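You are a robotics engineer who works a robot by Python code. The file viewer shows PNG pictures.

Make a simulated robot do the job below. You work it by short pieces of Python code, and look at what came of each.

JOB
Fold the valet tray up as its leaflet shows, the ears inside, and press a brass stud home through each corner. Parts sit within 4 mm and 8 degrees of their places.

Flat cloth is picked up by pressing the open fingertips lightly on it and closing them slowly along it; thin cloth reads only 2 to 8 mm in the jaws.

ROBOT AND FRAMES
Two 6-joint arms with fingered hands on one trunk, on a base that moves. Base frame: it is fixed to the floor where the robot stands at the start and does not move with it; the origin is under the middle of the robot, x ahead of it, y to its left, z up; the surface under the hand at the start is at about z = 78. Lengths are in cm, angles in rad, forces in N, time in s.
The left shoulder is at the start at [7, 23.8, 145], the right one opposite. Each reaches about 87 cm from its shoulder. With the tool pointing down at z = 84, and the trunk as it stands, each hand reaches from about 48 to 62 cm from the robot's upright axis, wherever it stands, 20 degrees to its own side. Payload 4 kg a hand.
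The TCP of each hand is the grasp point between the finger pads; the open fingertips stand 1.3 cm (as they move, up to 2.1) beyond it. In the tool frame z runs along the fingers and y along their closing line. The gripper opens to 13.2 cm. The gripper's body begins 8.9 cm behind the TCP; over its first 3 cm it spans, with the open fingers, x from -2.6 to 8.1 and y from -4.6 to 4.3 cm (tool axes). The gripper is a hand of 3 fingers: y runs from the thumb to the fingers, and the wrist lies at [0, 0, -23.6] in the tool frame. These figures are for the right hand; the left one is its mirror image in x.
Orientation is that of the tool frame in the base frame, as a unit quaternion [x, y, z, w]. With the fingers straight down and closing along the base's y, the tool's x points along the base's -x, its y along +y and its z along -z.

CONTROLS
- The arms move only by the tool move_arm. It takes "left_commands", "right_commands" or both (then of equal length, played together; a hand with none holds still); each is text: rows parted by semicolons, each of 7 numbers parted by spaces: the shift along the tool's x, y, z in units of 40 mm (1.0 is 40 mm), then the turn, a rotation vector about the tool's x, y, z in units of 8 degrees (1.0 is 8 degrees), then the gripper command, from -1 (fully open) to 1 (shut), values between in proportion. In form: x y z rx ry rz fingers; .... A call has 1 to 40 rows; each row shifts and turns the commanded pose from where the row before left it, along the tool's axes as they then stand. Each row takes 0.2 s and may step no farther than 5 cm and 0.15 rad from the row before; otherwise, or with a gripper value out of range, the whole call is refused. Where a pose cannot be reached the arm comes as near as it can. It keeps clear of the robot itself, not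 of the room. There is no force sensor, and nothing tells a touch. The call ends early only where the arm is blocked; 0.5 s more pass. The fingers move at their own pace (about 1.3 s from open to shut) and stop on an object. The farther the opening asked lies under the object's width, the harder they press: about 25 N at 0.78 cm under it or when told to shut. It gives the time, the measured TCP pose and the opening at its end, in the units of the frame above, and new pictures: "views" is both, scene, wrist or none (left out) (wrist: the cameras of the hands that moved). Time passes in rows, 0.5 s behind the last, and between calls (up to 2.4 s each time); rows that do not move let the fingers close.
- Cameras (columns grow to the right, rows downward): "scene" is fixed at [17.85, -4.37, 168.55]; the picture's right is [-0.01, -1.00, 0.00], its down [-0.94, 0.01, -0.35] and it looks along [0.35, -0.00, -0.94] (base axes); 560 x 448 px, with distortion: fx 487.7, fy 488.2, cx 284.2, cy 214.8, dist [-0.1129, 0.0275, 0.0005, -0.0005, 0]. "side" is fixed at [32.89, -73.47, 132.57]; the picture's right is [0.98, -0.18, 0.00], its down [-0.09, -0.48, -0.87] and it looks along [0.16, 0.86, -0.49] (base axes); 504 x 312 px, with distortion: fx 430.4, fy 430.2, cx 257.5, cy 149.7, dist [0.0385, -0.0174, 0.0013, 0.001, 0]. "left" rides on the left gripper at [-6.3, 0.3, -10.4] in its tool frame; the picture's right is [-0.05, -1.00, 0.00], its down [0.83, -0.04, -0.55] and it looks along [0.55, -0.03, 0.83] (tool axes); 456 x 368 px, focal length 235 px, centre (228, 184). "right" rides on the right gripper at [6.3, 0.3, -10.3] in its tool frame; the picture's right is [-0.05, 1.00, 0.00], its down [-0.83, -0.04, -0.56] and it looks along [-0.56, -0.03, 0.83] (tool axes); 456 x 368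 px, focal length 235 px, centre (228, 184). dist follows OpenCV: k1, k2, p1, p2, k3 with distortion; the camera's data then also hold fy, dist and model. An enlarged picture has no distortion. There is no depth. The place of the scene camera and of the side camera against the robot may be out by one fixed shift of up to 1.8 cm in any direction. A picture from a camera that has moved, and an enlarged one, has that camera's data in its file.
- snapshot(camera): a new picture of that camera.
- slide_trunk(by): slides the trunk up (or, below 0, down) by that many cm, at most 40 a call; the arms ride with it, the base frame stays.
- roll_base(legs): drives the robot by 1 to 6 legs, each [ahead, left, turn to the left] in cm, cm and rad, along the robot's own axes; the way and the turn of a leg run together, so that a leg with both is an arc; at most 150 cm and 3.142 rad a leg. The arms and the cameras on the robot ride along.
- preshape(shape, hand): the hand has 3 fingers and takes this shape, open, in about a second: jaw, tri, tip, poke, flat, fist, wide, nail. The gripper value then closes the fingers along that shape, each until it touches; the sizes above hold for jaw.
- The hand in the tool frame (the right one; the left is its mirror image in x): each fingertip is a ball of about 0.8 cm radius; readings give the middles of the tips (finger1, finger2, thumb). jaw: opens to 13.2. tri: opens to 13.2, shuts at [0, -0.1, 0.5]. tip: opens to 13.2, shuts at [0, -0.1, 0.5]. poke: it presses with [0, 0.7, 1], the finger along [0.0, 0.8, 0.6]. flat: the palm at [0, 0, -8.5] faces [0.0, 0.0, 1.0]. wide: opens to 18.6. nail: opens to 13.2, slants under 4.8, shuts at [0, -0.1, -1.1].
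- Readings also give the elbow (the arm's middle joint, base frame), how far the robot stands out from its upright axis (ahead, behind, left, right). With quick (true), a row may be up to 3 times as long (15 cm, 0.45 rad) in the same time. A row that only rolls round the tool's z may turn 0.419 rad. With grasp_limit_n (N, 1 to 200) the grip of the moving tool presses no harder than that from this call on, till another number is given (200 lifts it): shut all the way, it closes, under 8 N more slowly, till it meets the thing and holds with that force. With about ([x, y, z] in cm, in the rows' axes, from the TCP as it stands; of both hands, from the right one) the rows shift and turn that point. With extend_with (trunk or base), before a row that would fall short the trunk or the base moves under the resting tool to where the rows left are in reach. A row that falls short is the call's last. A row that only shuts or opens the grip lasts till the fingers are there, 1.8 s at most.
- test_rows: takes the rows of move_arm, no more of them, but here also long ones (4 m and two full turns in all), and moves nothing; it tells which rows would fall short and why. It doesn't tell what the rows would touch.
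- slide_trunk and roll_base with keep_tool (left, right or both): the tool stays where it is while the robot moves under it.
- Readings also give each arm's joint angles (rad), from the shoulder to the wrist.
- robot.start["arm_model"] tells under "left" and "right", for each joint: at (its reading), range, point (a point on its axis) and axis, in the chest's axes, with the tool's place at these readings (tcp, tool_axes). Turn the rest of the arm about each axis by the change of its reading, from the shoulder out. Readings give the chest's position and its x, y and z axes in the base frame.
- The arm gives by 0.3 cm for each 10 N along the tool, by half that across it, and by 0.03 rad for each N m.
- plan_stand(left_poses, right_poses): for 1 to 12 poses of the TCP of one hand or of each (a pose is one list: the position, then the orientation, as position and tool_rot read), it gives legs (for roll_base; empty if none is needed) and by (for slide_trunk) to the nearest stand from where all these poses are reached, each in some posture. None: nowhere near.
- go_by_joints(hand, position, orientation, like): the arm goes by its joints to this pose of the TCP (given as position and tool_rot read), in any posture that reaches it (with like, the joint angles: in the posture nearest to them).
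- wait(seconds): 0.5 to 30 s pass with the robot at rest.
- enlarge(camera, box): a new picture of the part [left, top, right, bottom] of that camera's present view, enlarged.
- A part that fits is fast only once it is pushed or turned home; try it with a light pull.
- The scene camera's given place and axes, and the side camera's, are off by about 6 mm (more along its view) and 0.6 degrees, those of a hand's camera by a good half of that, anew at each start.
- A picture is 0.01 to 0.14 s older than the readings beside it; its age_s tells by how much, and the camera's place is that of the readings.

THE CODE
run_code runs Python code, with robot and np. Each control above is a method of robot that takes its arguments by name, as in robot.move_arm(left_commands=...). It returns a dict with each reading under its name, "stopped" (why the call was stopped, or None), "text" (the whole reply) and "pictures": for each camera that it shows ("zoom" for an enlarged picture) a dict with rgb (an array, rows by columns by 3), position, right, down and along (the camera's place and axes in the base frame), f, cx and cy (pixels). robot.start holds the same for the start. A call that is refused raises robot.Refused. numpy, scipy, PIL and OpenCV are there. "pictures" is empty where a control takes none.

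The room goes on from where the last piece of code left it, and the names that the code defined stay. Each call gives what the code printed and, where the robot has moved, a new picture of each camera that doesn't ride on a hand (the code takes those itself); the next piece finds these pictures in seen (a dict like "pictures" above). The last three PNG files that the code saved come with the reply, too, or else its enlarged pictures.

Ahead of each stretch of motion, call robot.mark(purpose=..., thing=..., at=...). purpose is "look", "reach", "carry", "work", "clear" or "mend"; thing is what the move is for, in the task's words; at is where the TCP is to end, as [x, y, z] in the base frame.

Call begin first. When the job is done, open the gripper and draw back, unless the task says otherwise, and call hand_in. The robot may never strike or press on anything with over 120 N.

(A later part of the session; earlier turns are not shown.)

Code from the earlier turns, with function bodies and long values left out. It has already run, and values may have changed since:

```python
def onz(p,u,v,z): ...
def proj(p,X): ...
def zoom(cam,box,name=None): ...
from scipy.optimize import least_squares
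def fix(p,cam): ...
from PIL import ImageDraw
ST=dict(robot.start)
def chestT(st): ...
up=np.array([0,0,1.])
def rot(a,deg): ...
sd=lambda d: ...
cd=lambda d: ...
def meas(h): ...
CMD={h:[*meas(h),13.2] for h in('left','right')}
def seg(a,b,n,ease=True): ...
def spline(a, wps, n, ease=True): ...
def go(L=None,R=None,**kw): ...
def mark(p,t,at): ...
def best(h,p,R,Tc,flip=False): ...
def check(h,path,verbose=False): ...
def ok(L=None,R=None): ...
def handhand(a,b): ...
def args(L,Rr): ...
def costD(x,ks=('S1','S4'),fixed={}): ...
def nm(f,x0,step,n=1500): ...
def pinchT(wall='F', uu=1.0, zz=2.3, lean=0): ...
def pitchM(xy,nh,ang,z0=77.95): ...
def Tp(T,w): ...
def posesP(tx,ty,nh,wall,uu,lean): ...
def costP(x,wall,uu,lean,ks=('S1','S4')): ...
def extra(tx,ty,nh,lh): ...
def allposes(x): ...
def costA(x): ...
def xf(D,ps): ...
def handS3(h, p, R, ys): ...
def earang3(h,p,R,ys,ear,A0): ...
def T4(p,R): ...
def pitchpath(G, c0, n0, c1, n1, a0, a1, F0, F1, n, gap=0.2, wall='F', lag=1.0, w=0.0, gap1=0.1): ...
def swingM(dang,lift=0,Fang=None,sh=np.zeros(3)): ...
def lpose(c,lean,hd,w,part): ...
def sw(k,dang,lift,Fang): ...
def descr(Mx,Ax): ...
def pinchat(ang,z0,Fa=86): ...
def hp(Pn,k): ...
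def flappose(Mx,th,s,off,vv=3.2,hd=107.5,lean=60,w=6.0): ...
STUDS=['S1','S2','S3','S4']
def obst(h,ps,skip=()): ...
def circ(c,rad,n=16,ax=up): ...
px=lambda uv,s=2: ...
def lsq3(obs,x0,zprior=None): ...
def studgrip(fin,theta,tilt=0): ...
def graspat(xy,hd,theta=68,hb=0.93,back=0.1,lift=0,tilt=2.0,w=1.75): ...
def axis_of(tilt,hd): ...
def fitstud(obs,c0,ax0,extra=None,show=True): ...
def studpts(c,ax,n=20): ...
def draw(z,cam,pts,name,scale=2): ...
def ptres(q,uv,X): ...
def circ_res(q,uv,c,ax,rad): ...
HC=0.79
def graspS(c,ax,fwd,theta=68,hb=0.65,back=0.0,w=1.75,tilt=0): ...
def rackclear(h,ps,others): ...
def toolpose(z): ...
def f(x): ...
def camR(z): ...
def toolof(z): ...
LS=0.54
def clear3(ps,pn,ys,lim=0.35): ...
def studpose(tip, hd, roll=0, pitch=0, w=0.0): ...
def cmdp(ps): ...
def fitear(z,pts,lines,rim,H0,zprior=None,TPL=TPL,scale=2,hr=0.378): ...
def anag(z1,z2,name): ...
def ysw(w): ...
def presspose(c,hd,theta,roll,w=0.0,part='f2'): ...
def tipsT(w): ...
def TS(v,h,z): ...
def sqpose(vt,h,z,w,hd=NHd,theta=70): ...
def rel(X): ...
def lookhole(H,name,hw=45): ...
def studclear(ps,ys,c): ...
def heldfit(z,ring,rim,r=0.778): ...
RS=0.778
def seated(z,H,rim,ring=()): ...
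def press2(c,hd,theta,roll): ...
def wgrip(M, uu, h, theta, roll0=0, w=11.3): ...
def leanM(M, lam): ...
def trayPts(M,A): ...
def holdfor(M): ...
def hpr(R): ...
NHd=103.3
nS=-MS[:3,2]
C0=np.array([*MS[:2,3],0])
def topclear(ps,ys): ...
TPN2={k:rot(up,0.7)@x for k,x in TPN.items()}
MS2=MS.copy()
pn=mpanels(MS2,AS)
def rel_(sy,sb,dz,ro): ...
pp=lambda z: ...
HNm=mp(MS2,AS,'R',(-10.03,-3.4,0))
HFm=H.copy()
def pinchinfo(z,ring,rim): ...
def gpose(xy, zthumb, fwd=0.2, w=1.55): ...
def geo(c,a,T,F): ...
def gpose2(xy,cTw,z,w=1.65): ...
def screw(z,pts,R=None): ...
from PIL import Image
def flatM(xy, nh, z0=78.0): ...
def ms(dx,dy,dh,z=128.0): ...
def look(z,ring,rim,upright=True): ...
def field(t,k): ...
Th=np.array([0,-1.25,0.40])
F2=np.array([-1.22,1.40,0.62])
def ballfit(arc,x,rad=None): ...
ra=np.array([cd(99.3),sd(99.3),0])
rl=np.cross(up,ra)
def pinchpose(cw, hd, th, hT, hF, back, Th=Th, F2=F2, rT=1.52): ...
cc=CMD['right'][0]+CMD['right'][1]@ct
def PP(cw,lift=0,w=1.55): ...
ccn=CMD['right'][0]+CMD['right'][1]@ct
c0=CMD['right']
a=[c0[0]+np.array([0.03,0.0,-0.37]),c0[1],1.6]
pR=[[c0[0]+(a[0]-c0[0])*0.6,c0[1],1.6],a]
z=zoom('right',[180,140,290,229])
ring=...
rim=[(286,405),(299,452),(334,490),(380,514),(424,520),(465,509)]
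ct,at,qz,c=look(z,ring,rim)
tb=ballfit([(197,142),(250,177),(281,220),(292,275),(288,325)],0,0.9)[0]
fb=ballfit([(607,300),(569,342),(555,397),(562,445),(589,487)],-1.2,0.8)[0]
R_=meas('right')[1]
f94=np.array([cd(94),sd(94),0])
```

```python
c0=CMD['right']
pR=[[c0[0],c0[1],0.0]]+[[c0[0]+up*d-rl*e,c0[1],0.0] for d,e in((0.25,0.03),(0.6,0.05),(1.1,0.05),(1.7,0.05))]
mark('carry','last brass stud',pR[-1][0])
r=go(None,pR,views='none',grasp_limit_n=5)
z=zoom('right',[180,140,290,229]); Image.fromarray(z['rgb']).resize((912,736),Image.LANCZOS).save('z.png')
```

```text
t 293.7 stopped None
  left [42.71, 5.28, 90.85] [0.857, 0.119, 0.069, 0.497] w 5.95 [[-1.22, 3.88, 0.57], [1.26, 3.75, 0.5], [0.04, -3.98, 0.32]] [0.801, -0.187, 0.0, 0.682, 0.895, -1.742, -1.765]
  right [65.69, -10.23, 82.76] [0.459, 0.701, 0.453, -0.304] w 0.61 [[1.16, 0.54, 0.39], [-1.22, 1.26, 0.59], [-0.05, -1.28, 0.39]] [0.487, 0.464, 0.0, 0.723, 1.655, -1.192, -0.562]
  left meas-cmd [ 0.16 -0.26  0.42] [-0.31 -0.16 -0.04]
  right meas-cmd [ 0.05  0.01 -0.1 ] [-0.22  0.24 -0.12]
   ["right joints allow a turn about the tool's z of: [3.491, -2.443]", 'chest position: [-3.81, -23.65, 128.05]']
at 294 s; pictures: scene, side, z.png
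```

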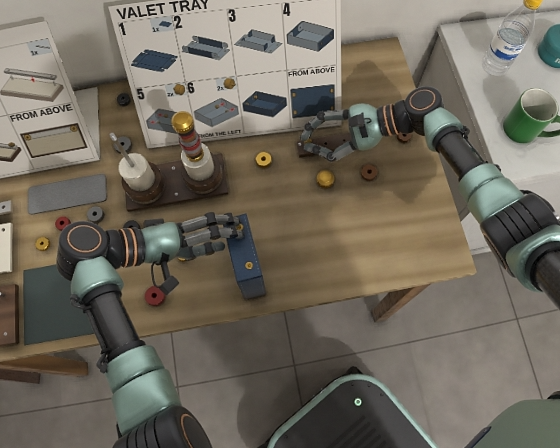

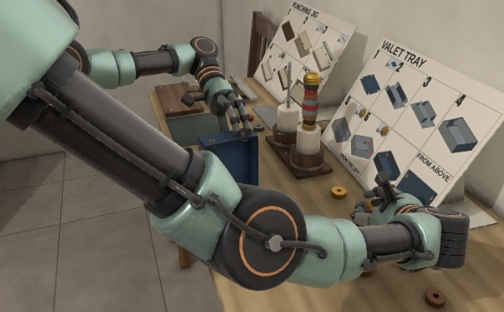

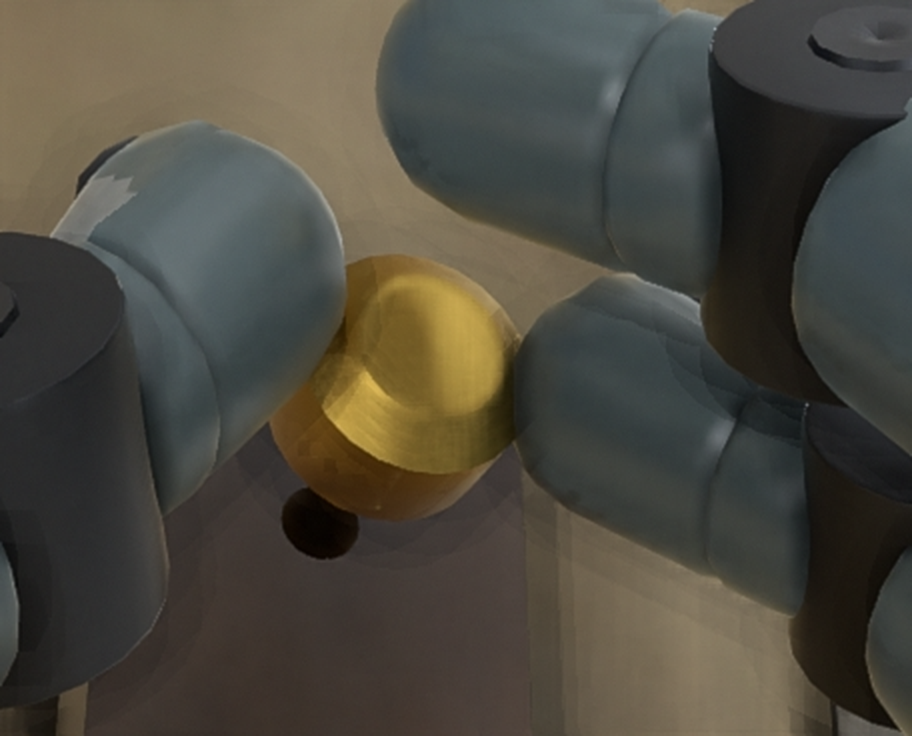

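```python
ring=[(350,263),(385,254),(425,258),(470,280),(505,312),(520,340),(512,443),(480,466),(435,473),(385,461),(345,432),(322,400)]
rim=[(271,420),(285,460),(318,495),(362,517),(405,520),(440,508)]
cT,aT=heldfit(z,ring,rim); print(cT,aT)
qz=fix(z,'right'); pt,Rt_=toolof(z)
tb=ballfit([(250,139),(303,174),(334,217),(346,272),(342,322)],0,0.9)[0]; fb=ballfit([(566,302),(528,344),(514,399),(521,447),(548,489)],-1.2,0.8)[0]; print(tb,fb)
geo(cT,aT,[0,tb[0],tb[1]],[-1.2,fb[0],fb[1]]); geo(cT,aT,Th,F2)
print('axis in world',Rt_@aT, 'upright would be',Rt_.T@up)
# the fit has a known lean of about 2.3 deg toward the camera: take it out
bias=np.array([0.0,0,0]); print(TPN2); print(HNm,HFm,C0)
```

```text
stud [66.07 -9.82 81.11] tilt 5.0 hd -26.0 rms 0.006 max 0.019
[-1.41 -0.28  1.06] [ 0.79  0.42 -0.44]
[-1.26  0.54  0.85] [1.43 0.73 0.85]
['h 0.94 r 1.53', 'h 1.03 r 1.43'] off-diameter 1.3
['h 1.01 r 1.53', 'h 1.05 r 1.40'] off-diameter 8.0
axis in world [ 0.08 -0.04  1.  ] upright would be [ 0.84  0.35 -0.4 ]
{'A': array([ 1.69, -0.46,  0.  ]), 'B': array([ 1.16, -1.29,  0.  ]), 'C': array([1.32, 1.06, 0.  ]), 'D': array([0.34, 1.66, 0.  ]), 'Rt': array([-1.57, -1.98,  0.  ]), 'Ri': array([-2.4 ,  1.38,  0.  ]), 'H': array([0., 0., 0.])}
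[37.4   1.26 78.46] [44.07  2.87 78.46] [39.82  4.52  0.  ]
at 294 s; pictures: none, as the robot has not moved
```

```python
axw=Rt_@aT+np.array([0.6,2.2,0])*np.pi/180; axw/=np.linalg.norm(axw)
c_,a_=fitstud([(qz,px(uv),0,RS) for uv in rim]+[(qz,px(uv),HC,RS) for uv in ring],pt+Rt_@cT,axw,extra=lambda c,ax:list((ax-axw)*5))
cT,aT=Rt_.T@(c_-pt),Rt_.T@a_; print(cT,aT); geo(cT,aT,[0,tb[0],tb[1]],[-1.2,fb[0],fb[1]])
YS=(0.55,1.35,-1.28); Tc=chestT(ST)
for roll in(0,-2,-4):
    for dh in(42,46,50):
        g=studpose(HNm-up*0.3,NHd+dh,roll,0)
        print(roll,dh,np.round(hpr(g[1]),1),'m %.2f'%best('right',g[0],g[1],Tc)[1],clear3(g,pn,YS),topclear(g,YS))
```

```text
stud [66.05 -9.88 81.17] tilt 5.1 hd -1.1 rms 0.013 max 0.030
[-1.38 -0.29  0.99] [ 0.8   0.43 -0.41]
['h 0.87 r 1.52', 'h 1.00 r 1.44'] off-diameter 2.9
0 42 [145.3  66.1 -28.4] m 0.22 [(-0.16, 'tnail', 'wallN'), (0.1, 'tnail', 'earRN'), (0.12, 't0tip', 'wallN'), (0.2, 'f1nail', 'wallN'), (0.24, 't0tip', 'earRN'), (0.25, 't0', 'wallN'), (0.31, 't0', 'earRN'), (0.33, 'tnail', 'endR'), (0.93, 't1', 'table'), (1.02, 't2', 'table')] (5.68, 'f12')
0 46 [149.3  66.1 -28.4] m 0.19 [(-0.1, 'tnail', 'wallN'), (0.1, 'tnail', 'earRN'), (0.15, 'f1nail', 'wallN'), (0.21, 't0tip', 'wallN'), (0.24, 't0tip', 'earRN'), (0.27, 'f21', 'base'), (0.33, 't0', 'earRN'), (0.33, 'tnail', 'endR'), (0.93, 't1', 'table'), (1.02, 't2', 'table')] (5.45, 'palm')
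0 50 [153.3  66.1 -28.4] m 0.18 [(-0.03, 'tnail', 'wallN'), (0.08, 'f21', 'base'), (0.1, 'tnail', 'earRN'), (0.11, 'f1nail', 'wallN'), (0.22, 'f20', 'base'), (0.24, 't0tip', 'earRN'), (0.3, 't0tip', 'wallN'), (0.33, 'tnail', 'endR'), (0.34, 't0', 'earRN'), (0.93, 't1', 'table'), (1.02, 't2', 'table')] (5.14, 'palm')
-2 42 [146.2  66.1 -26.2] m 0.22 [(-0.13, 'tnail', 'wallN'), (0.15, 'tnail', 'earRN'), (0.16, 't0tip', 'wallN'), (0.28, 'f1nail', 'wallN'), (0.29, 't0', 'wallN'), (0.29, 't0tip', 'earRN'), (0.35, 'f2nail', 'earRN'), (1.02, 't1', 'table'), (1.17, 't2', 'table')] (5.63, 'f12')
-2 46 [150.2  66.1 -26.2] m 0.19 [(-0.07, 'tnail', 'wallN'), (0.15, 'tnail', 'earRN'), (0.2, 'f21', 'base'), (0.23, 'f1nail', 'wallN'), (0.24, 't0tip', 'wallN'), (0.29, 't0tip', 'earRN'), (0.31, 'f20', 'base'), (0.35, 'f2nail', 'earRN'), (1.02, 't1', 'table'), (1.17, 't2', 'table')] (5.39, 'palm')
-2 50 [154.2  66.1 -26.2] m 0.18 [(0.0, 'f21', 'base'), (0.0, 'tnail', 'wallN'), (0.15, 'f20', 'base'), (0.15, 'tnail', 'earRN'), (0.18, 'f1nail', 'wallN'), (0.2, 'f22', 'wallF'), (0.29, 't0tip', 'earRN'), (0.33, 't0tip', 'wallN'), (0.35, 'f2nail', 'earRN'), (1.02, 't1', 'table'), (1.17, 't2', 'table')] (5.09, 'palm')
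-4 42 [147.1  66.1 -24. ] m 0.21 [(-0.09, 'tnail', 'wallN'), (0.2, 't0tip', 'wallN'), (0.21, 'tnail', 'earRN'), (0.29, 'f2nail', 'earRN'), (0.33, 't0', 'wallN'), (0.34, 'f21', 'base'), (0.34, 't0tip', 'earRN'), (1.1, 't1', 'table')] (5.6, 'f12')
-4 46 [151.1  66.1 -24. ] m 0.19 [(-0.03, 'tnail', 'wallN'), (0.13, 'f21', 'base'), (0.21, 'tnail', 'earRN'), (0.25, 'f20', 'base'), (0.28, 't0tip', 'wallN'), (0.29, 'f2nail', 'earRN'), (0.3, 'f1nail', 'wallN'), (0.34, 't0tip', 'earRN'), (1.1, 't1', 'table')] (5.35, 'palm')
-4 50 [155.1  66.1 -24. ] m 0.16 [(-0.07, 'f21', 'base'), (0.0, 'f22', 'wallF'), (0.03, 'tnail', 'wallN'), (0.08, 'f20', 'base'), (0.21, 'tnail', 'earRN'), (0.25, 'f1nail', 'wallN'), (0.29, 'f2nail', 'earRN'), (0.34, 't0tip', 'earRN'), (1.1, 't1', 'table')] (4.97, 'cam')
at 294 s; pictures: none, as the robot has not moved
```

```python
HD=NHd+46; fwN=np.array([cd(HD),sd(HD),0])
hov=studpose(HNm+up*1.15-fwN*0.8,HD,-2,0)
pre=studpose(HNm+up*2.2-fwN*2-nS*3.4,HD-7,-2,0)
c0=CMD['right']
w1=[c0[0]+np.array([-1.5,0.3,2.4]),c0[1],0.0]
mid=seg(w1,pre,2,ease=False)[0]; mid[0]=np.array([52,-7.5,85.6])
pR=spline(c0,[w1,mid,pre,hov],20)
check('right',pR)
for p_ in pR:
    print(np.round(p_[0],1),[x for x in obst('right',p_,skip=STUDS) if x[0]<1.5][:2],clear3(p_,pn,YS,0.6)[:2],handhand(CMD['left'],p_)[0])
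print(ok(None,pR))
```

```text
right min margin 0.14 max step 0.11 [ 0.58  0.06  0.72  1.08 -1.83 -0.9 ]
[ 65.1 -10.1  84. ] [] [] 23.97
[ 64.4 -10.   85.1] [] [] 22.92
[63.5 -9.8 85.3] [] [] 22.03
[62.3 -9.6 85.4] [] [] 20.87
[60.8 -9.3 85.5] [] [] 19.47
[59.2 -9.  85.5] [] [] 17.9
[57.3 -8.7 85.6] [] [] 16.23
[55.3 -8.3 85.6] [] [] 14.57
[53.3 -7.8 85.6] [] [] 13.02
[51.4 -7.3 85.6] [] [] 11.69
[49.3 -6.9 85.4] [] [] 10.67
[47.2 -6.4 85. ] [] [] 9.66
[45.2 -5.9 84.6] [] [] 8.95
[43.4 -5.4 84.1] [] [] 8.46
[41.9 -4.8 83.6] [] [] 7.95
[40.6 -4.1 83.1] [] [] 7.34
[39.7 -3.3 82.7] [] [] 6.86
[39.1 -2.1 82.4] [] [] 6.2
[38.6 -0.7 82.1] [] [] 4.89
[38.2  0.4 81.8] [] [(0.46, 'f22', 'wallF'), (0.51, 'tnail', 'wallN')] 3.72
True
at 294 s; pictures: scene, side
```

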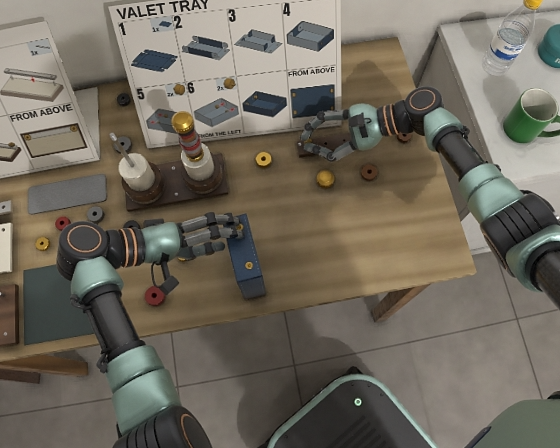

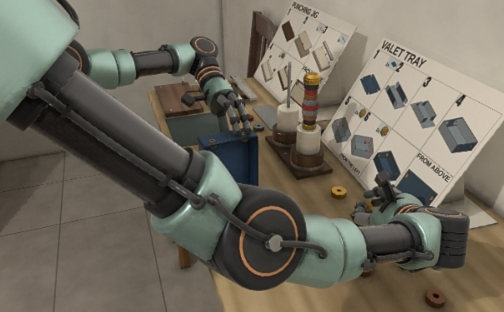

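```python
hov=studpose(HNm+up*1.1-fwN*0.8-nS*0.5,HD,-2,0)
pR=spline(c0,[w1,mid,pre,hov],19); pR=pR[:-1]+seg(pR[-2],hov,2)
print([clear3(p_,pn,YS,0.9)[:2] for p_ in pR[-3:]])
if ok(None,pR):
    mark('carry','last brass stud',hov[0])
    r=go(None,pR,views='none',grasp_limit_n=5)
    z=zoom('right',[170,140,300,245]); Image.fromarray(np.clip(z['rgb']*1.5,0,255).astype(np.uint8)).resize((912,736),Image.LANCZOS).save('z.png')
```

```text
[[], [(0.88, 'f1nail', 'wallN')], [(0.57, 'tnail', 'wallN'), (0.75, 'f22', 'wallF')]]
t 298.3 stopped None
  left [42.7, 5.33, 90.85] [0.857, 0.119, 0.069, 0.497] w 5.95 [[-1.22, 3.88, 0.57], [1.26, 3.75, 0.5], [0.04, -3.98, 0.32]] [0.799, -0.187, 0.0, 0.684, 0.895, -1.742, -1.763]
  right [38.68, 0.08, 81.64] [0.027, 0.838, 0.256, -0.481] w 0.61 [[1.16, 0.54, 0.39], [-1.29, 1.3, 0.56], [-0.05, -1.28, 0.39]] [0.562, 0.066, 0.0, 0.749, 1.091, -1.841, -0.888]
  left meas-cmd [ 0.15 -0.21  0.42] [-0.31 -0.16 -0.04]
  right meas-cmd [ 0.34  0.18 -0.11] [-0.05 -0.02 -0.07]
   ["right joints allow a turn about the tool's z of: [3.84, -2.094]", 'chest position: [-3.88, -23.56, 127.94]']
at 298 s; pictures: scene, side, z.png
```

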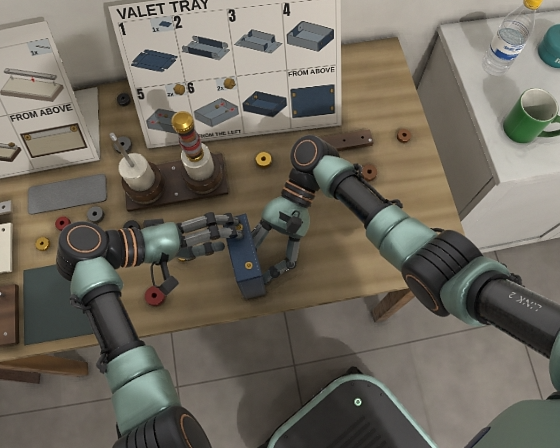

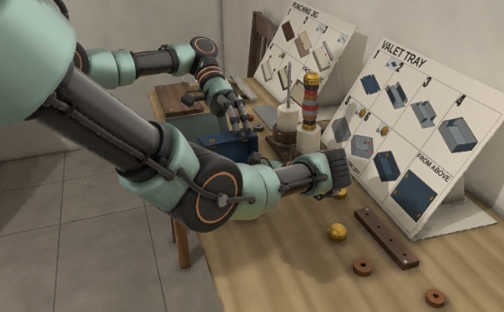

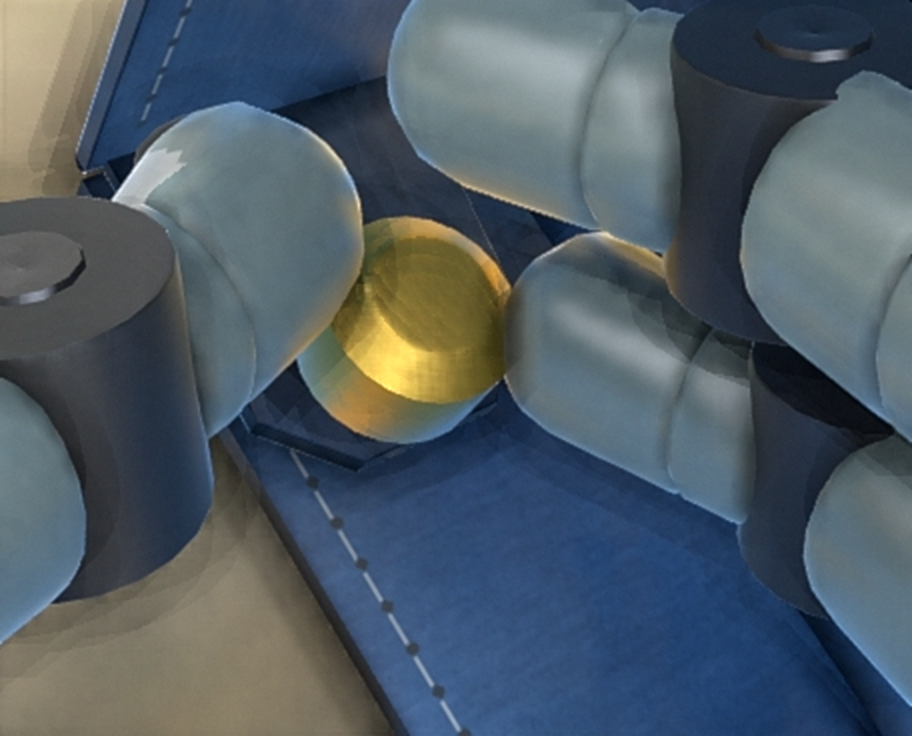

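```python
def showear(z,H,name,g=3.0,yaw=0):
    q=fix(z,'right'); a=z['rgb'].astype(float)/255; im=Image.fromarray((np.clip(a*g,0,1)**0.8*255).astype(np.uint8)).resize((912,736),Image.LANCZOS); im.save('a.png'); d=ImageDraw.Draw(im)
    for k,v in TPN2.items():
        u=(proj(q,H+rot(up,yaw)@v)[0]+0.5)*2-0.5; d.ellipse([u[0]-2,u[1]-2,u[0]+2,u[1]+2],fill=(255,0,0)); d.text((u[0]+4,u[1]),k,fill=(255,255,0)); print(k,np.round(u))
    im.save(name)
showear(z,HNm,'b.png')
```

```text
A [391. 519.]
B [285. 479.]
C [526. 452.]
D [544. 349.]
Rt [126. 215.]
Ri [425. 112.]
H [378. 340.]
at 298 s; pictures: a.png, b.png
```

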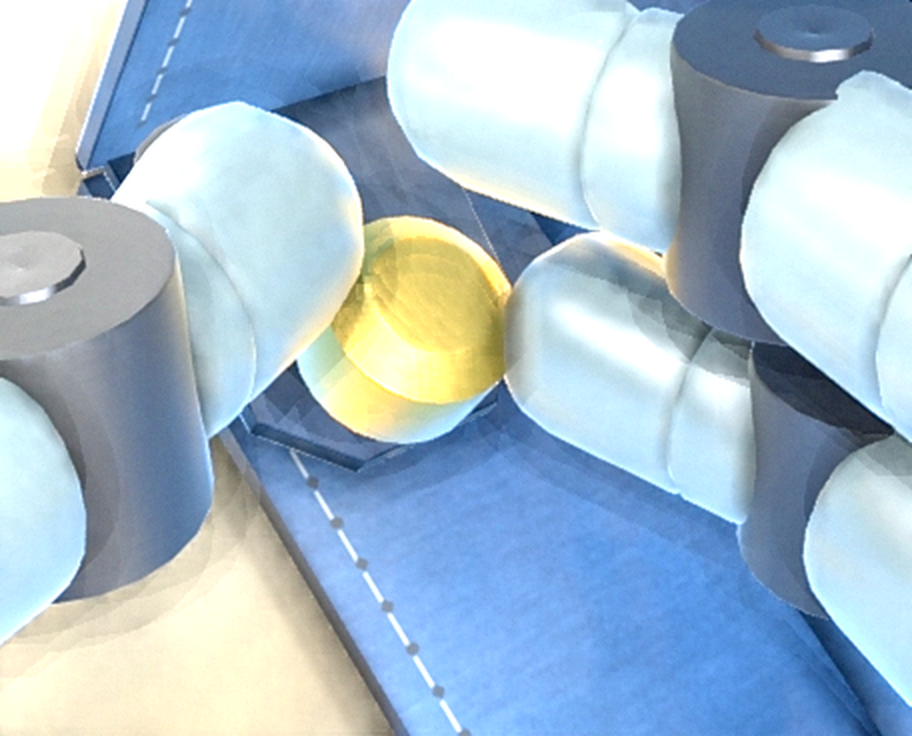

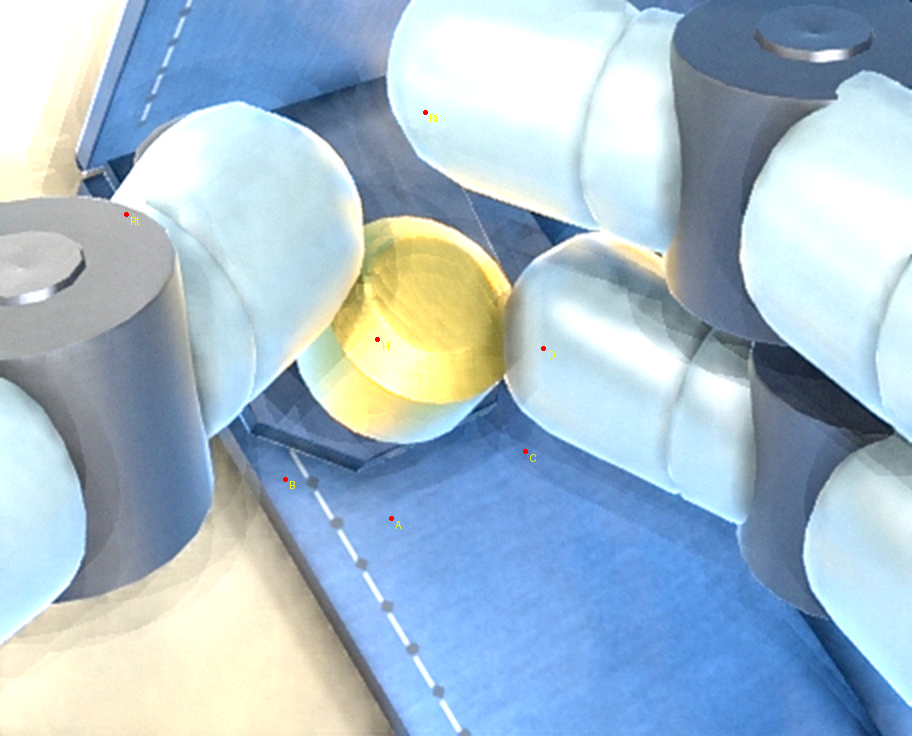

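```python
z2=zoom('right',[196,160,256,208]); a=z2['rgb'].astype(float)/255
Image.fromarray((np.clip(a*4,0,1)**0.8*255).astype(np.uint8)).resize((912,736),Image.LANCZOS).save('a.png'); print(z2['rgb'].shape)
z3=zoom('right',[172,140,232,188]); a=z3['rgb'].astype(float)/255
Image.fromarray((np.clip(a*4,0,1)**0.8*255).astype(np.uint8)).resize((912,736),Image.LANCZOS).save('b.png')
print(toolof(z)[0],toolof(z2)[0],toolof(z3)[0])
```

```text
(368, 456, 3)
[38.38 -0.09 81.79] [38.38 -0.09 81.79] [38.38 -0.09 81.79]
at 298 s; pictures: a.png, b.png
```

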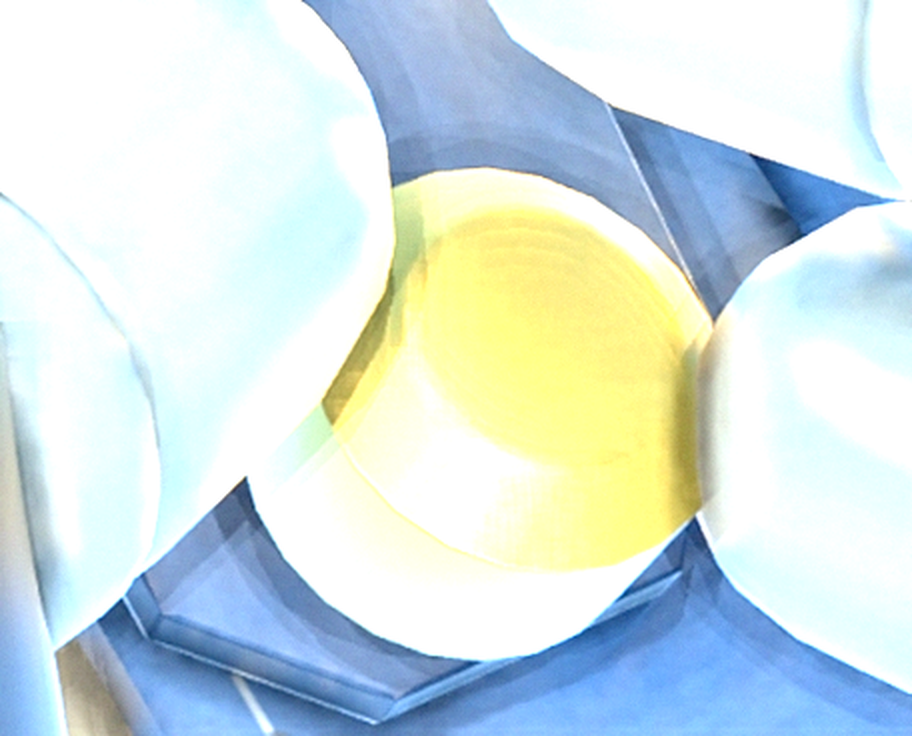

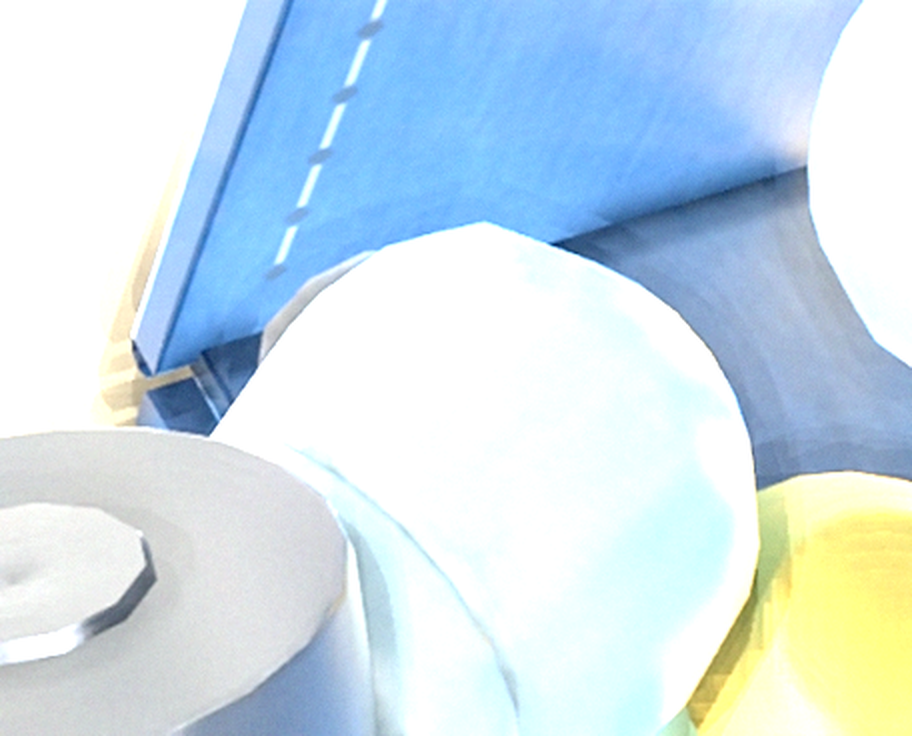

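```python
def fitear2(pts,lines,H0,zp=None):
    def pos(x,k): return x[:3]+rot(up,x[3])@TPN2[k]
    def f(x):
        r=[]
        for q,k,uv in pts: r+=ptres(q,px(uv),pos(x,k))
        for q,(k1,k2),uv in lines:
            a_,b_=proj(q,pos(x,k1))[0],proj(q,pos(x,k2))[0]; t=(b_-a_)/np.linalg.norm(b_-a_); r.append(((px(uv)-a_)@np.array([t[1],-t[0]]))*13/q['f'])
        r.append(x[3]*0.002)
        if zp: r.append((x[2]-zp[0])*zp[1])
        return np.array(r)
    s=least_squares(f,np.r_[H0,0],x_scale=[.1,.1,.1,2]); print('hole',s.x,'res',np.round(s.fun,2)); return s.x[:3]
q2,q3=fix(z2,'right'),fix(z3,'right')
pts=[(q2,'A',(396,696)),(q2,'B',(164,614)),(q2,'C',(690,547)),(q3,'Rt',(204,352))]
lines=[(q2,('D','Ri'),(610,105)),(q2,('D','Ri'),(690,280)),(q2,('B','Rt'),(143,580)),(q3,('Rt','Ri'),(560,243)),(q3,('Rt','Ri'),(805,170))]
Ha=fitear2(pts,lines,HNm); Hb=fitear2(pts,lines,HNm,(78.5,5))
pt,Rt_=toolof(z2)
ring=[(400,185),(450,170),(510,170),(570,188),(630,228),(680,280),(690,520),(640,555),(570,570),(500,562),(440,538),(385,498),(345,445)]
rim=[(250,485),(275,545),(325,605),(390,643),(460,659),(520,656),(570,640)]
c_,a_=fitstud([(q2,px(uv),0,RS) for uv in rim]+[(q2,px(uv),HC,RS) for uv in ring],pt+Rt_@cT,Rt_@aT)
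print('held',Rt_.T@(c_-pt),Rt_.T@a_,'before',cT,aT)
tip=pt+Rt_@(cT-aT*LS); print('tip',tip,'to hole',Ha-tip,Hb-tip)
```

```text
hole [36.8   1.25 78.38 -0.22] res [-0.   -0.01  0.02 -0.02 -0.02  0.06 -0.01  0.01 -0.01  0.01  0.03 -0.01 -0.02 -0.  ]
hole [36.85  1.19 78.5  -0.33] res [-0.    0.01  0.01 -0.02 -0.    0.07 -0.03 -0.    0.01  0.03  0.02 -0.02 -0.03 -0.   -0.  ]
stud [38.25  0.41 80.12] tilt 1.4 hd -28.2 rms 0.006 max 0.014
held [-1.41 -0.28  1.01] [ 0.81  0.4  -0.43] before [-1.38 -0.29  0.99] [ 0.8   0.43 -0.41]
tip [38.24  0.37 79.6 ] to hole [-1.45  0.88 -1.22] [-1.39  0.82 -1.1 ]
at 298 s; pictures: none, as the robot has not moved
```

```python
c0=CMD['right']; d=np.array([-1.40,0.84,-0.8])
w1=[c0[0]+d*np.array([0.75,0.75,0.5]),c0[1],0.0]; g=[c0[0]+d,c0[1],0.0]
pR=spline(c0,[w1,g],4)
check('right',pR)
mark('carry','last brass stud',g[0])
r=go(None,pR,views='none',grasp_limit_n=5)
z2=zoom('right',[190,160,270,224]); a=z2['rgb'].astype(float)/255
Image.fromarray((np.clip(a*3,0,1)**0.8*255).astype(np.uint8)).resize((912,736),Image.LANCZOS).save('a.png')
z=zoom('right',[170,140,300,245]); Image.fromarray(np.clip(z['rgb']*1.7,0,255).astype(np.uint8)).resize((912,736),Image.LANCZOS).save('z.png')
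```

```text
right min margin 0.14 max step 0.01 [ 0.55  0.04  0.74  1.07 -1.82 -0.9 ]
t 299.4 stopped None
  left [42.7, 5.33, 90.85] [0.857, 0.119, 0.069, 0.497] w 5.95 [[-1.22, 3.88, 0.57], [1.26, 3.75, 0.5], [0.04, -3.98, 0.32]] [0.799, -0.187, 0.0, 0.682, 0.895, -1.742, -1.765]
  right [37.28, 1.0, 80.86] [0.026, 0.839, 0.255, -0.48] w 0.58 [[1.16, 0.54, 0.39], [-1.29, 1.3, 0.56], [-0.05, -1.28, 0.39]] [0.548, 0.04, 0.0, 0.745, 1.072, -1.813, -0.894]
  left meas-cmd [ 0.15 -0.21  0.42] [-0.31 -0.16 -0.04]
  right meas-cmd [ 0.34  0.26 -0.09] [-0.12 -0.2   0.06]
   ["right joints allow a turn about the tool's z of: [3.84, -2.094]", 'chest position: [-3.88, -23.57, 127.94]']
at 299 s; pictures: scene, side, a.png, z.png
```

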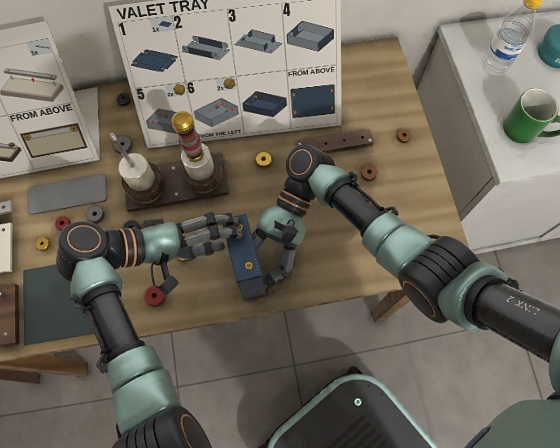

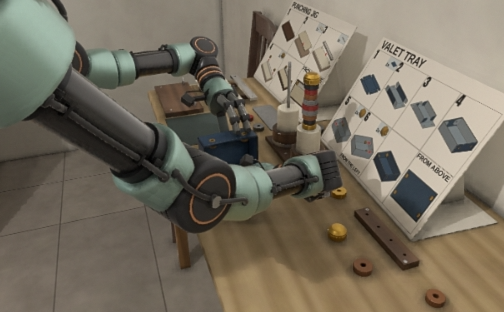

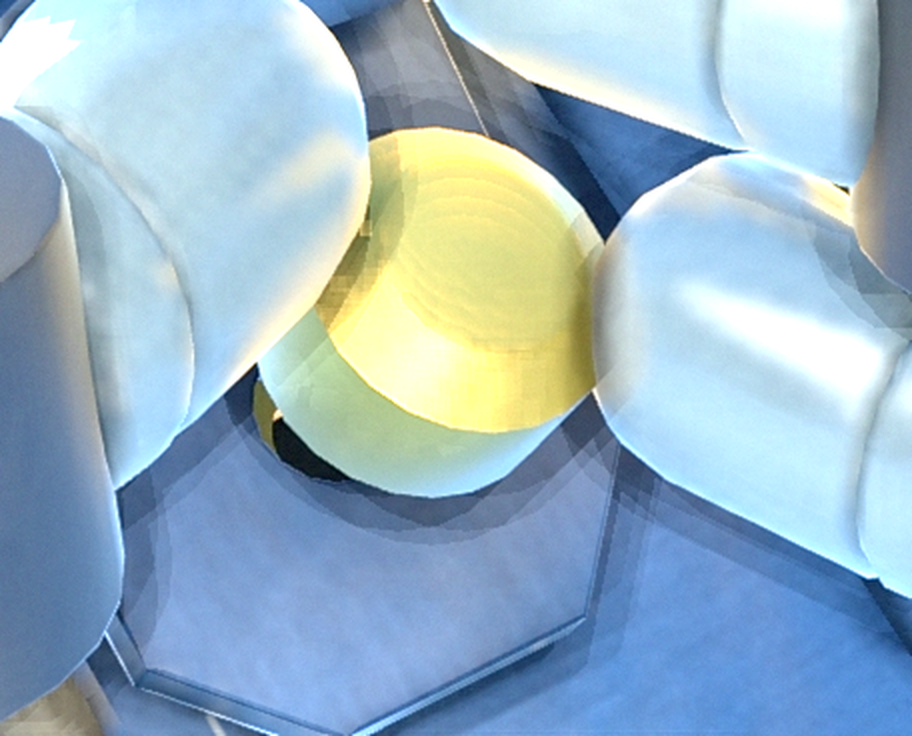

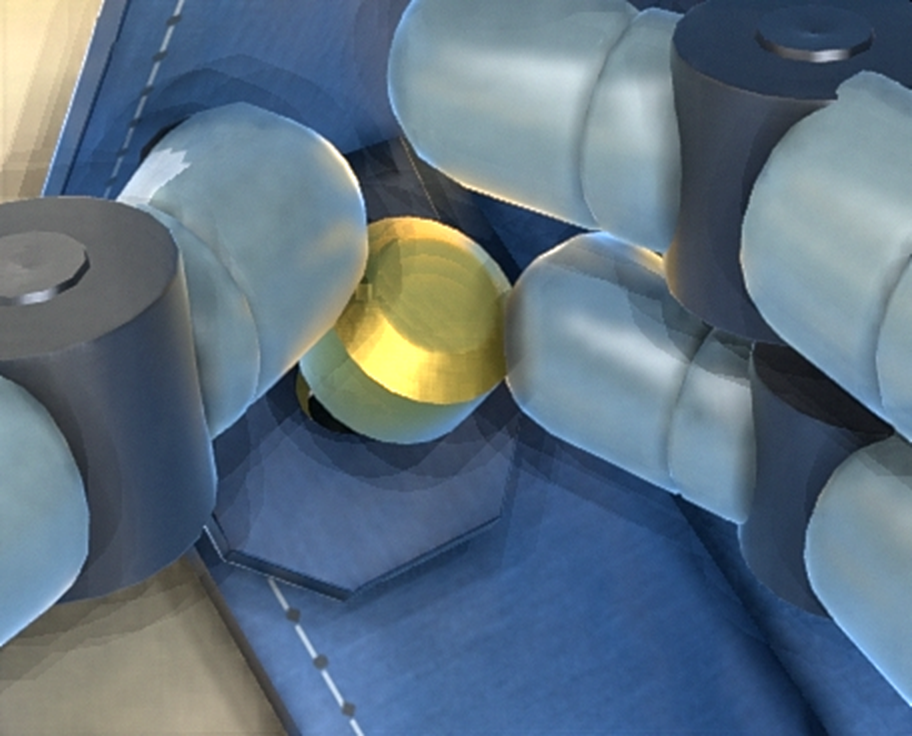

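```python
q2,q1=fix(z2,'right'),fix(z,'right')
pts=[(q1,'A',(350,591)),(q2,'B',(147,669)),(q2,'C',(585,599)),(q1,'Ri',(400,137))]
lines=[(q2,('D','Ri'),(430,5)),(q2,('D','Ri'),(487,132)),(q2,('B','Rt'),(120,618)),(q2,('C','D'),(618,450))]
Ha=fitear2(pts,lines,Hb); Hb=fitear2(pts,lines,Hb,(78.47,5))
Hc=fitear(z2,{'B':(147,669),'C':(585,599)},[(('D','Ri'),(430,5)),(('D','Ri'),(487,132))],[(253,390),(258,425),(280,458),(315,478),(345,480)],Hb,zprior=(78.47,5),TPL=TPN2)
pt,Rt_=toolof(z2); print(pt)
ring=[(375,137),(425,127),(480,133),(535,160),(580,207),(603,240),(590,392),(555,420),(500,433),(440,424),(385,396),(343,355),(320,315)]
rim=[(258,370),(275,410),(310,450),(360,482),(420,497),(470,491),(510,473)]
c_,a_=fitstud([(q2,px(uv),0,RS) for uv in rim]+[(q2,px(uv),HC,RS) for uv in ring],pt+Rt_@cT,Rt_@aT)
print('held',Rt_.T@(c_-pt),Rt_.T@a_,'before',cT,aT)
tip=pt+Rt_@(cT-aT*LS); print('tip',tip,'to hole',Ha-tip,Hb-tip,Hc-tip,'free fit',Hb-(c_-a_*LS))
```

```text
hole [36.92  1.25 78.49 -0.83] res [-0.   -0.01  0.   -0.03  0.02  0.05 -0.01 -0.02 -0.02 -0.01  0.01  0.   -0.  ]
hole [36.91  1.26 78.47 -0.84] res [-0.   -0.01  0.   -0.03  0.01  0.05 -0.01 -0.01 -0.02 -0.01  0.01  0.   -0.    0.  ]
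hole [36.92  1.25 78.47 -0.64] res [ 0.01 -0.02  0.02  0.06 -0.03 -0.01 -0.   -0.   -0.01 -0.02 -0.02 -0.    0.  ]
[37.13  0.86 80.96]
stud [37.03  1.33 79.35] tilt 2.5 hd -3.4 rms 0.005 max 0.014
held [-1.36 -0.27  0.95] [ 0.8   0.41 -0.44] before [-1.38 -0.29  0.99] [ 0.8   0.43 -0.41]
tip [37.    1.31 78.77] to hole [-0.08 -0.07 -0.28] [-0.09 -0.06 -0.3 ] [-0.08 -0.06 -0.3 ] free fit [-0.1  -0.08 -0.34]
at 299 s; pictures: none, as the robot has not moved
```

```python
c0=CMD['right']; dxy=np.array([-0.06,-0.08,0])
pR=[[c0[0]+dxy-up*d,c0[1],0.0] for d in(0.1,0.4,0.65,0.78)]
mark('carry','last brass stud',pR[-1][0])
r=go(None,pR,views='none',grasp_limit_n=5)
z=zoom('right',[170,140,300,245]); Image.fromarray(np.clip(z['rgb']*1.7,0,255).astype(np.uint8)).resize((912,736),Image.LANCZOS).save('z.png')
```

```text
t 300.7 stopped None
  left [42.67, 5.3, 90.85] [0.857, 0.119, 0.069, 0.497] w 5.95 [[-1.22, 3.88, 0.57], [1.26, 3.75, 0.5], [0.04, -3.98, 0.32]] [0.799, -0.187, 0.0, 0.682, 0.895, -1.742, -1.765]
  right [37.07, 0.94, 80.07] [0.027, 0.838, 0.256, -0.481] w 0.57 [[1.16, 0.54, 0.39], [-1.19, 1.31, 0.59], [-0.05, -1.28, 0.39]] [0.564, 0.038, 0.0, 0.691, 1.063, -1.798, -0.927]
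  left meas-cmd [ 0.12 -0.24  0.42] [-0.31 -0.16 -0.04]
  right meas-cmd [ 0.19  0.28 -0.1 ] [-0.05 -0.02 -0.07]
   ["right joints allow a turn about the tool's z of: [3.84, -1.92]", 'chest position: [-3.92, -23.6, 127.94]']
at 301 s; pictures: scene, side, z.png
```

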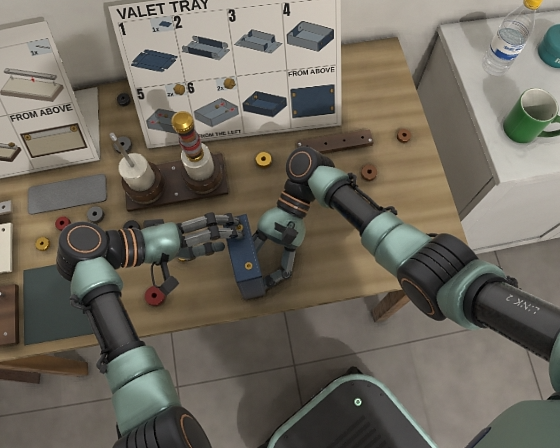

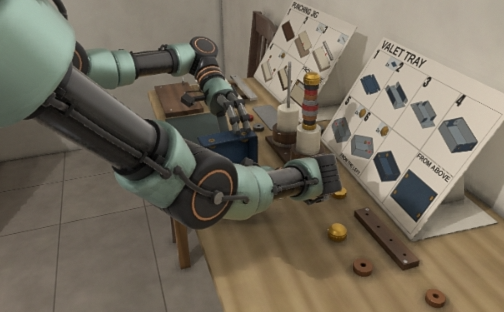

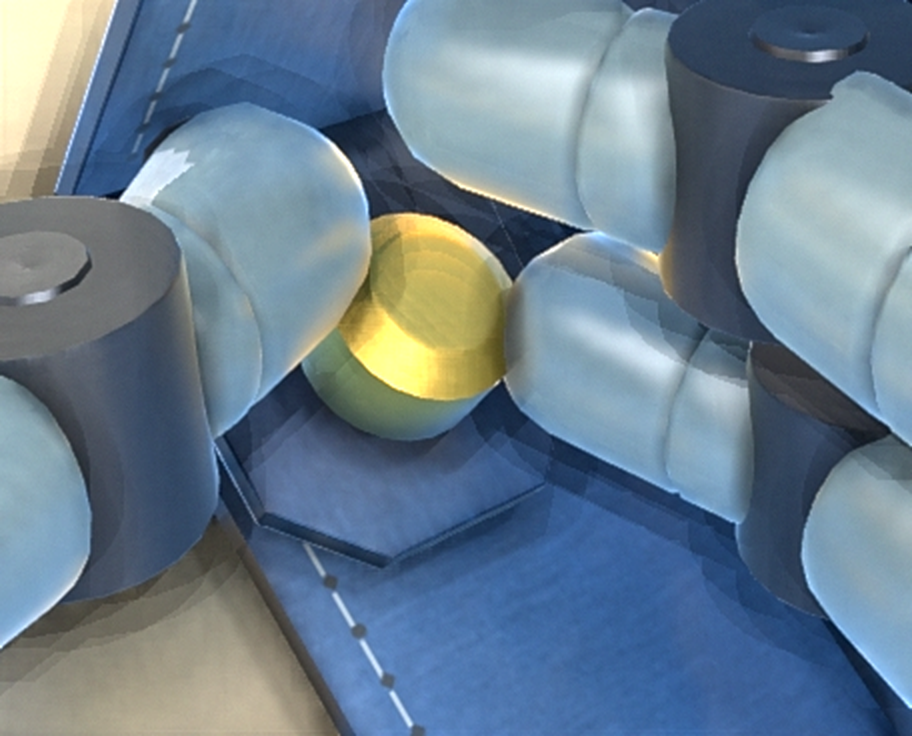

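```python
q1=fix(z,'right'); pt,Rt_=toolof(z); print(pt)
pts=[(q1,'A',(390,555)),(q1,'B',(266,512)),(q1,'C',(545,477))]
lines=[(q1,('D','Ri'),(495,203)),(q1,('D','Ri'),(520,262)),(q1,('B','Rt'),(224,438)),(q1,('Rt','Ri'),(325,130)),(q1,('Rt','Ri'),(383,112))]
Ha=fitear2(pts,lines,Hb); Hb=fitear2(pts,lines,Hb,(78.47,5))
ring=[(375,220),(405,212),(440,217),(478,238),(505,265),(500,378),(475,394),(440,400),(400,392),(365,370),(342,340)]
rim=[(303,368),(316,395),(345,422),(385,437),(420,438),(450,428)]
c_,a_=fitstud([(q1,px(uv),0,RS) for uv in rim]+[(q1,px(uv),HC,RS) for uv in ring],pt+Rt_@cT,Rt_@aT)
print('held',Rt_.T@(c_-pt),Rt_.T@a_); print('head-hole',c_-Ha,c_-Hb)
seated(z,Hb,rim,ring)
```

```text
[37.05  0.8  80.21]
hole [36.83  1.28 78.42 -1.32] res [-0.    0.01  0.01 -0.02  0.01  0.03 -0.03 -0.    0.02 -0.01 -0.01 -0.  ]
hole [36.85  1.26 78.47 -1.37] res [-0.    0.02  0.   -0.02  0.02  0.03 -0.02  0.01  0.01 -0.02 -0.02 -0.   -0.  ]
stud [36.92  1.3  78.61] tilt 3.3 hd -42.3 rms 0.006 max 0.012
held [-1.35 -0.24  0.99] [ 0.8   0.38 -0.46]
head-hole [0.08 0.02 0.19] [0.06 0.05 0.14]
stud [36.86  1.38 78.47] tilt 3.7 hd -42.9 rms 0.008 max 0.021
   dz 0 off [0.   0.13] tip off [-0.02  0.15]
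stud [36.92  1.3  78.62] tilt 3.2 hd -42.2 rms 0.006 max 0.014
   dz 0.15 off [0.07 0.04] tip off [0.04 0.06]
stud [36.99  1.21 78.77] tilt 2.6 hd -38.5 rms 0.009 max 0.031
   dz 0.3 off [ 0.13 -0.05] tip off [ 0.11 -0.03]
stud [37.05  1.12 78.92] tilt 2.3 hd -28.1 rms 0.015 max 0.052
   dz 0.45 off [ 0.19 -0.14] tip off [ 0.17 -0.13]
at 301 s; pictures: none, as the robot has not moved
```

```python
c0=CMD['right']; sc=c0[0]+c0[1]@(Rt_.T@(c_-pt)); print('stud cmd',sc)
yt=c0[1][:,1]; yt=yt-up*yt[2]; yt/=np.linalg.norm(yt)
rl_=[[c0[0]+yt*0.12+up*0.03,c0[1],1.3],[c0[0]+yt*0.2-fwN*0.1+up*0.3,c0[1],1.3],[c0[0]+yt*0.25-fwN*0.25+up*1.0,c0[1],1.3],[c0[0]+yt*0.3-fwN*0.35+up*1.6,c0[1],0.6]]
ph=press2([sc[0],sc[1],81.05],NHd+34,68,2)
tr=seg(rl_[-1],ph,6)
pR=rl_+tr
check('right',pR)
for i,p_ in enumerate(pR):
    ys=ysw(p_[2]) if i<5 else (0.5,0.5,-0.85)
    print(np.round(p_[0],1),studclear(p_,ys,sc),clear3(p_,pn,ys,0.3)[:3],topclear(p_,ys))
for zz in(80.4,79.45):
    g=press2([sc[0],sc[1],zz],NHd+34,68,2); print(zz,clear3(g,pn,(0.3,0.3,-0.2),0.5),best('right',g[0],g[1],chestT(ST))[1])
print(MS2[:3,3],Hb-HNm,sc-HNm)
```

```text
stud cmd [36.74  1.17 78.57]
right min margin 0.15 max step 0.16 [ 0.33  0.07  1.1   1.23 -1.69 -0.17]
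[36.9  0.8 80.2] (0.02, 't0tip') [(-0.51, 't0tip', 'wallN'), (-0.31, 't0', 'wallN'), (-0.06, 'tnail', 'wallN')] (5.33, 'palm')
[37.   0.8 80.5] (-0.04, 't0tip') [(-0.39, 't0tip', 'wallN'), (-0.2, 't0', 'wallN'), (-0.17, 'tnail', 'wallN')] (5.15, 'palm')
[37.2  0.8 81.2] (0.23, 't0tip') [(-0.26, 't0tip', 'wallN'), (-0.06, 't0', 'wallN'), (-0.03, 'tnail', 'wallN')] (4.55, 'f12')
[37.3  0.8 81.8] (0.68, 't0tip') [(-0.04, 'tnail', 'wallN'), (0.01, 't0tip', 'wallN'), (0.17, 't0', 'wallN')] (4.08, 'f12')
[37.2  0.8 81.8] (0.57, 'f20tip') [(-0.08, 'tnail', 'wallN'), (0.03, 't0tip', 'wallN'), (0.13, 'f1nail', 'wallN')] (4.26, 'f12')
[37.   0.8 81.9] (0.33, 'f2nail') [(-0.12, 'tnail', 'wallN'), (-0.11, 't0tip', 'wallN'), (-0.02, 'f1nail', 'wallN')] (4.52, 'f12')
[36.9  0.9 82.1] (0.36, 'f2nail') [(-0.34, 't0tip', 'wallN'), (-0.28, 't0', 'wallN'), (-0.15, 'tnail', 'wallN')] (4.8, 'f12')
[36.7  0.9 82.2] (0.42, 'f2nail') [(-0.56, 't0tip', 'wallN'), (-0.54, 't0', 'wallN'), (-0.07, 't1', 'wallN')] (4.65, 'cam')
[36.5  1.  82.3] (0.48, 'f2nail') [(-0.74, 't0', 'wallN'), (-0.72, 't0tip', 'wallN'), (-0.35, 't1', 'wallN')] (4.36, 'cam')
[36.4  1.  82.3] (0.52, 'f2nail') [(-0.88, 't0', 'wallN'), (-0.82, 't0tip', 'wallN'), (-0.49, 't1', 'wallN')] (4.2, 'cam')
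80.4 [(-0.34, 't0', 'wallN'), (-0.33, 't1', 'wallN'), (-0.27, 't0tip', 'wallN'), (-0.15, 'tnail', 'wallN'), (-0.02, 'f10tip', 'wallN'), (0.04, 'f1nail', 'wallN'), (0.41, 'f20tip', 'wallN'), (0.47, 'f2nail', 'wallN')] 0.29415889204063705
79.45 [(-0.34, 't0', 'wallN'), (-0.33, 't1', 'wallN'), (-0.27, 't0tip', 'wallN'), (-0.15, 'tnail', 'wallN'), (-0.02, 'f10tip', 'wallN'), (0.04, 'f1nail', 'wallN'), (0.06, 'f2nail', 'earRN'), (0.15, 'f20tip', 'earRN'), (0.24, 'f20', 'earRN'), (0.29, 'f2nail', 'endR'), (0.38, 'f20tip', 'endR'), (0.41, 'f20tip', 'wallN'), (0.47, 'f20', 'endR'), (0.47, 'f2nail', 'wallN')] 0.3066473192726835
[40.15  4.4  85.65] [-0.54  0.    0.01] [-0.66 -0.08  0.11]
at 301 s; pictures: none, as the robot has not moved
```

```python
Hcmd=sc-(c_-Hb); shf=(Hcmd-HNm)*np.array([1,1,0]); print(Hcmd,shf)
pn2=[(n_,o+shf,e1,l1_,e2,l2_) for n_,o,e1,l1_,e2,l2_ in pn]
print('now',clear3(c0,pn2,YS,0.3))
for i,p_ in enumerate(pR):
    ys=ysw(p_[2]) if i<5 else (0.5,0.5,-0.85)
    print(np.round(p_[0],1),studclear(p_,ys,sc),clear3(p_,pn2,ys,0.3)[:3])
for zz in(80.4,79.45):
    g=press2([sc[0],sc[1],zz],NHd+34,68,2); print(zz,clear3(g,pn2,(0.3,0.3,-0.2),0.5))
```

```text
[36.68  1.12 78.43] [-0.72 -0.13 -0.  ]
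now [(-0.03, 'tnail', 'earRN'), (-0.01, 'tnail', 'wallN'), (0.11, 't0tip', 'earRN'), (0.17, 'f2nail', 'earRN'), (0.2, 't0', 'earRN'), (0.2, 'tnail', 'endR'), (0.22, 'f21', 'base'), (0.25, 'f20tip', 'earRN'), (0.28, 'f1nail', 'wallN'), (0.84, 't1', 'table'), (0.99, 't2', 'table')]
[36.9  0.8 80.2] (0.02, 't0tip') [(-0.12, 'tnail', 'earRN'), (-0.1, 'tnail', 'wallN'), (0.02, 't0tip', 'earRN')]
[37.   0.8 80.5] (-0.04, 't0tip') [(0.02, 'tnail', 'wallN'), (0.04, 'f21', 'base'), (0.15, 'f20', 'base')]
[37.2  0.8 81.2] (0.23, 't0tip') [(0.11, 'f21', 'base'), (0.15, 'tnail', 'wallN'), (0.21, 'f20', 'base')]
[37.3  0.8 81.8] (0.68, 't0tip') []
[37.2  0.8 81.8] (0.57, 'f20tip') []
[37.   0.8 81.9] (0.33, 'f2nail') []
[36.9  0.9 82.1] (0.36, 'f2nail') [(0.15, 'tnail', 'wallN')]
[36.7  0.9 82.2] (0.42, 'f2nail') [(-0.01, 'tnail', 'wallN'), (0.17, 't0tip', 'wallN'), (0.19, 't0', 'wallN')]
[36.5  1.  82.3] (0.48, 'f2nail') [(-0.12, 'tnail', 'wallN'), (-0.01, 't0', 'wallN'), (0.0, 't0tip', 'wallN')]
[36.4  1.  82.3] (0.52, 'f2nail') [(-0.16, 'tnail', 'wallN'), (-0.15, 't0', 'wallN'), (-0.09, 't0tip', 'wallN')]
80.4 [(0.36, 'tnail', 'wallN'), (0.39, 't0', 'wallN'), (0.39, 't1', 'wallN'), (0.46, 't0tip', 'wallN')]
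79.45 [(0.06, 'f2nail', 'earRN'), (0.15, 'f20tip', 'earRN'), (0.24, 'f20', 'earRN'), (0.29, 'f2nail', 'endR'), (0.36, 'tnail', 'wallN'), (0.38, 'f20tip', 'endR'), (0.39, 't0', 'wallN'), (0.39, 't1', 'wallN'), (0.46, 't0tip', 'wallN'), (0.47, 'f20', 'endR')]
at 301 s; pictures: none, as the robot has not moved
```

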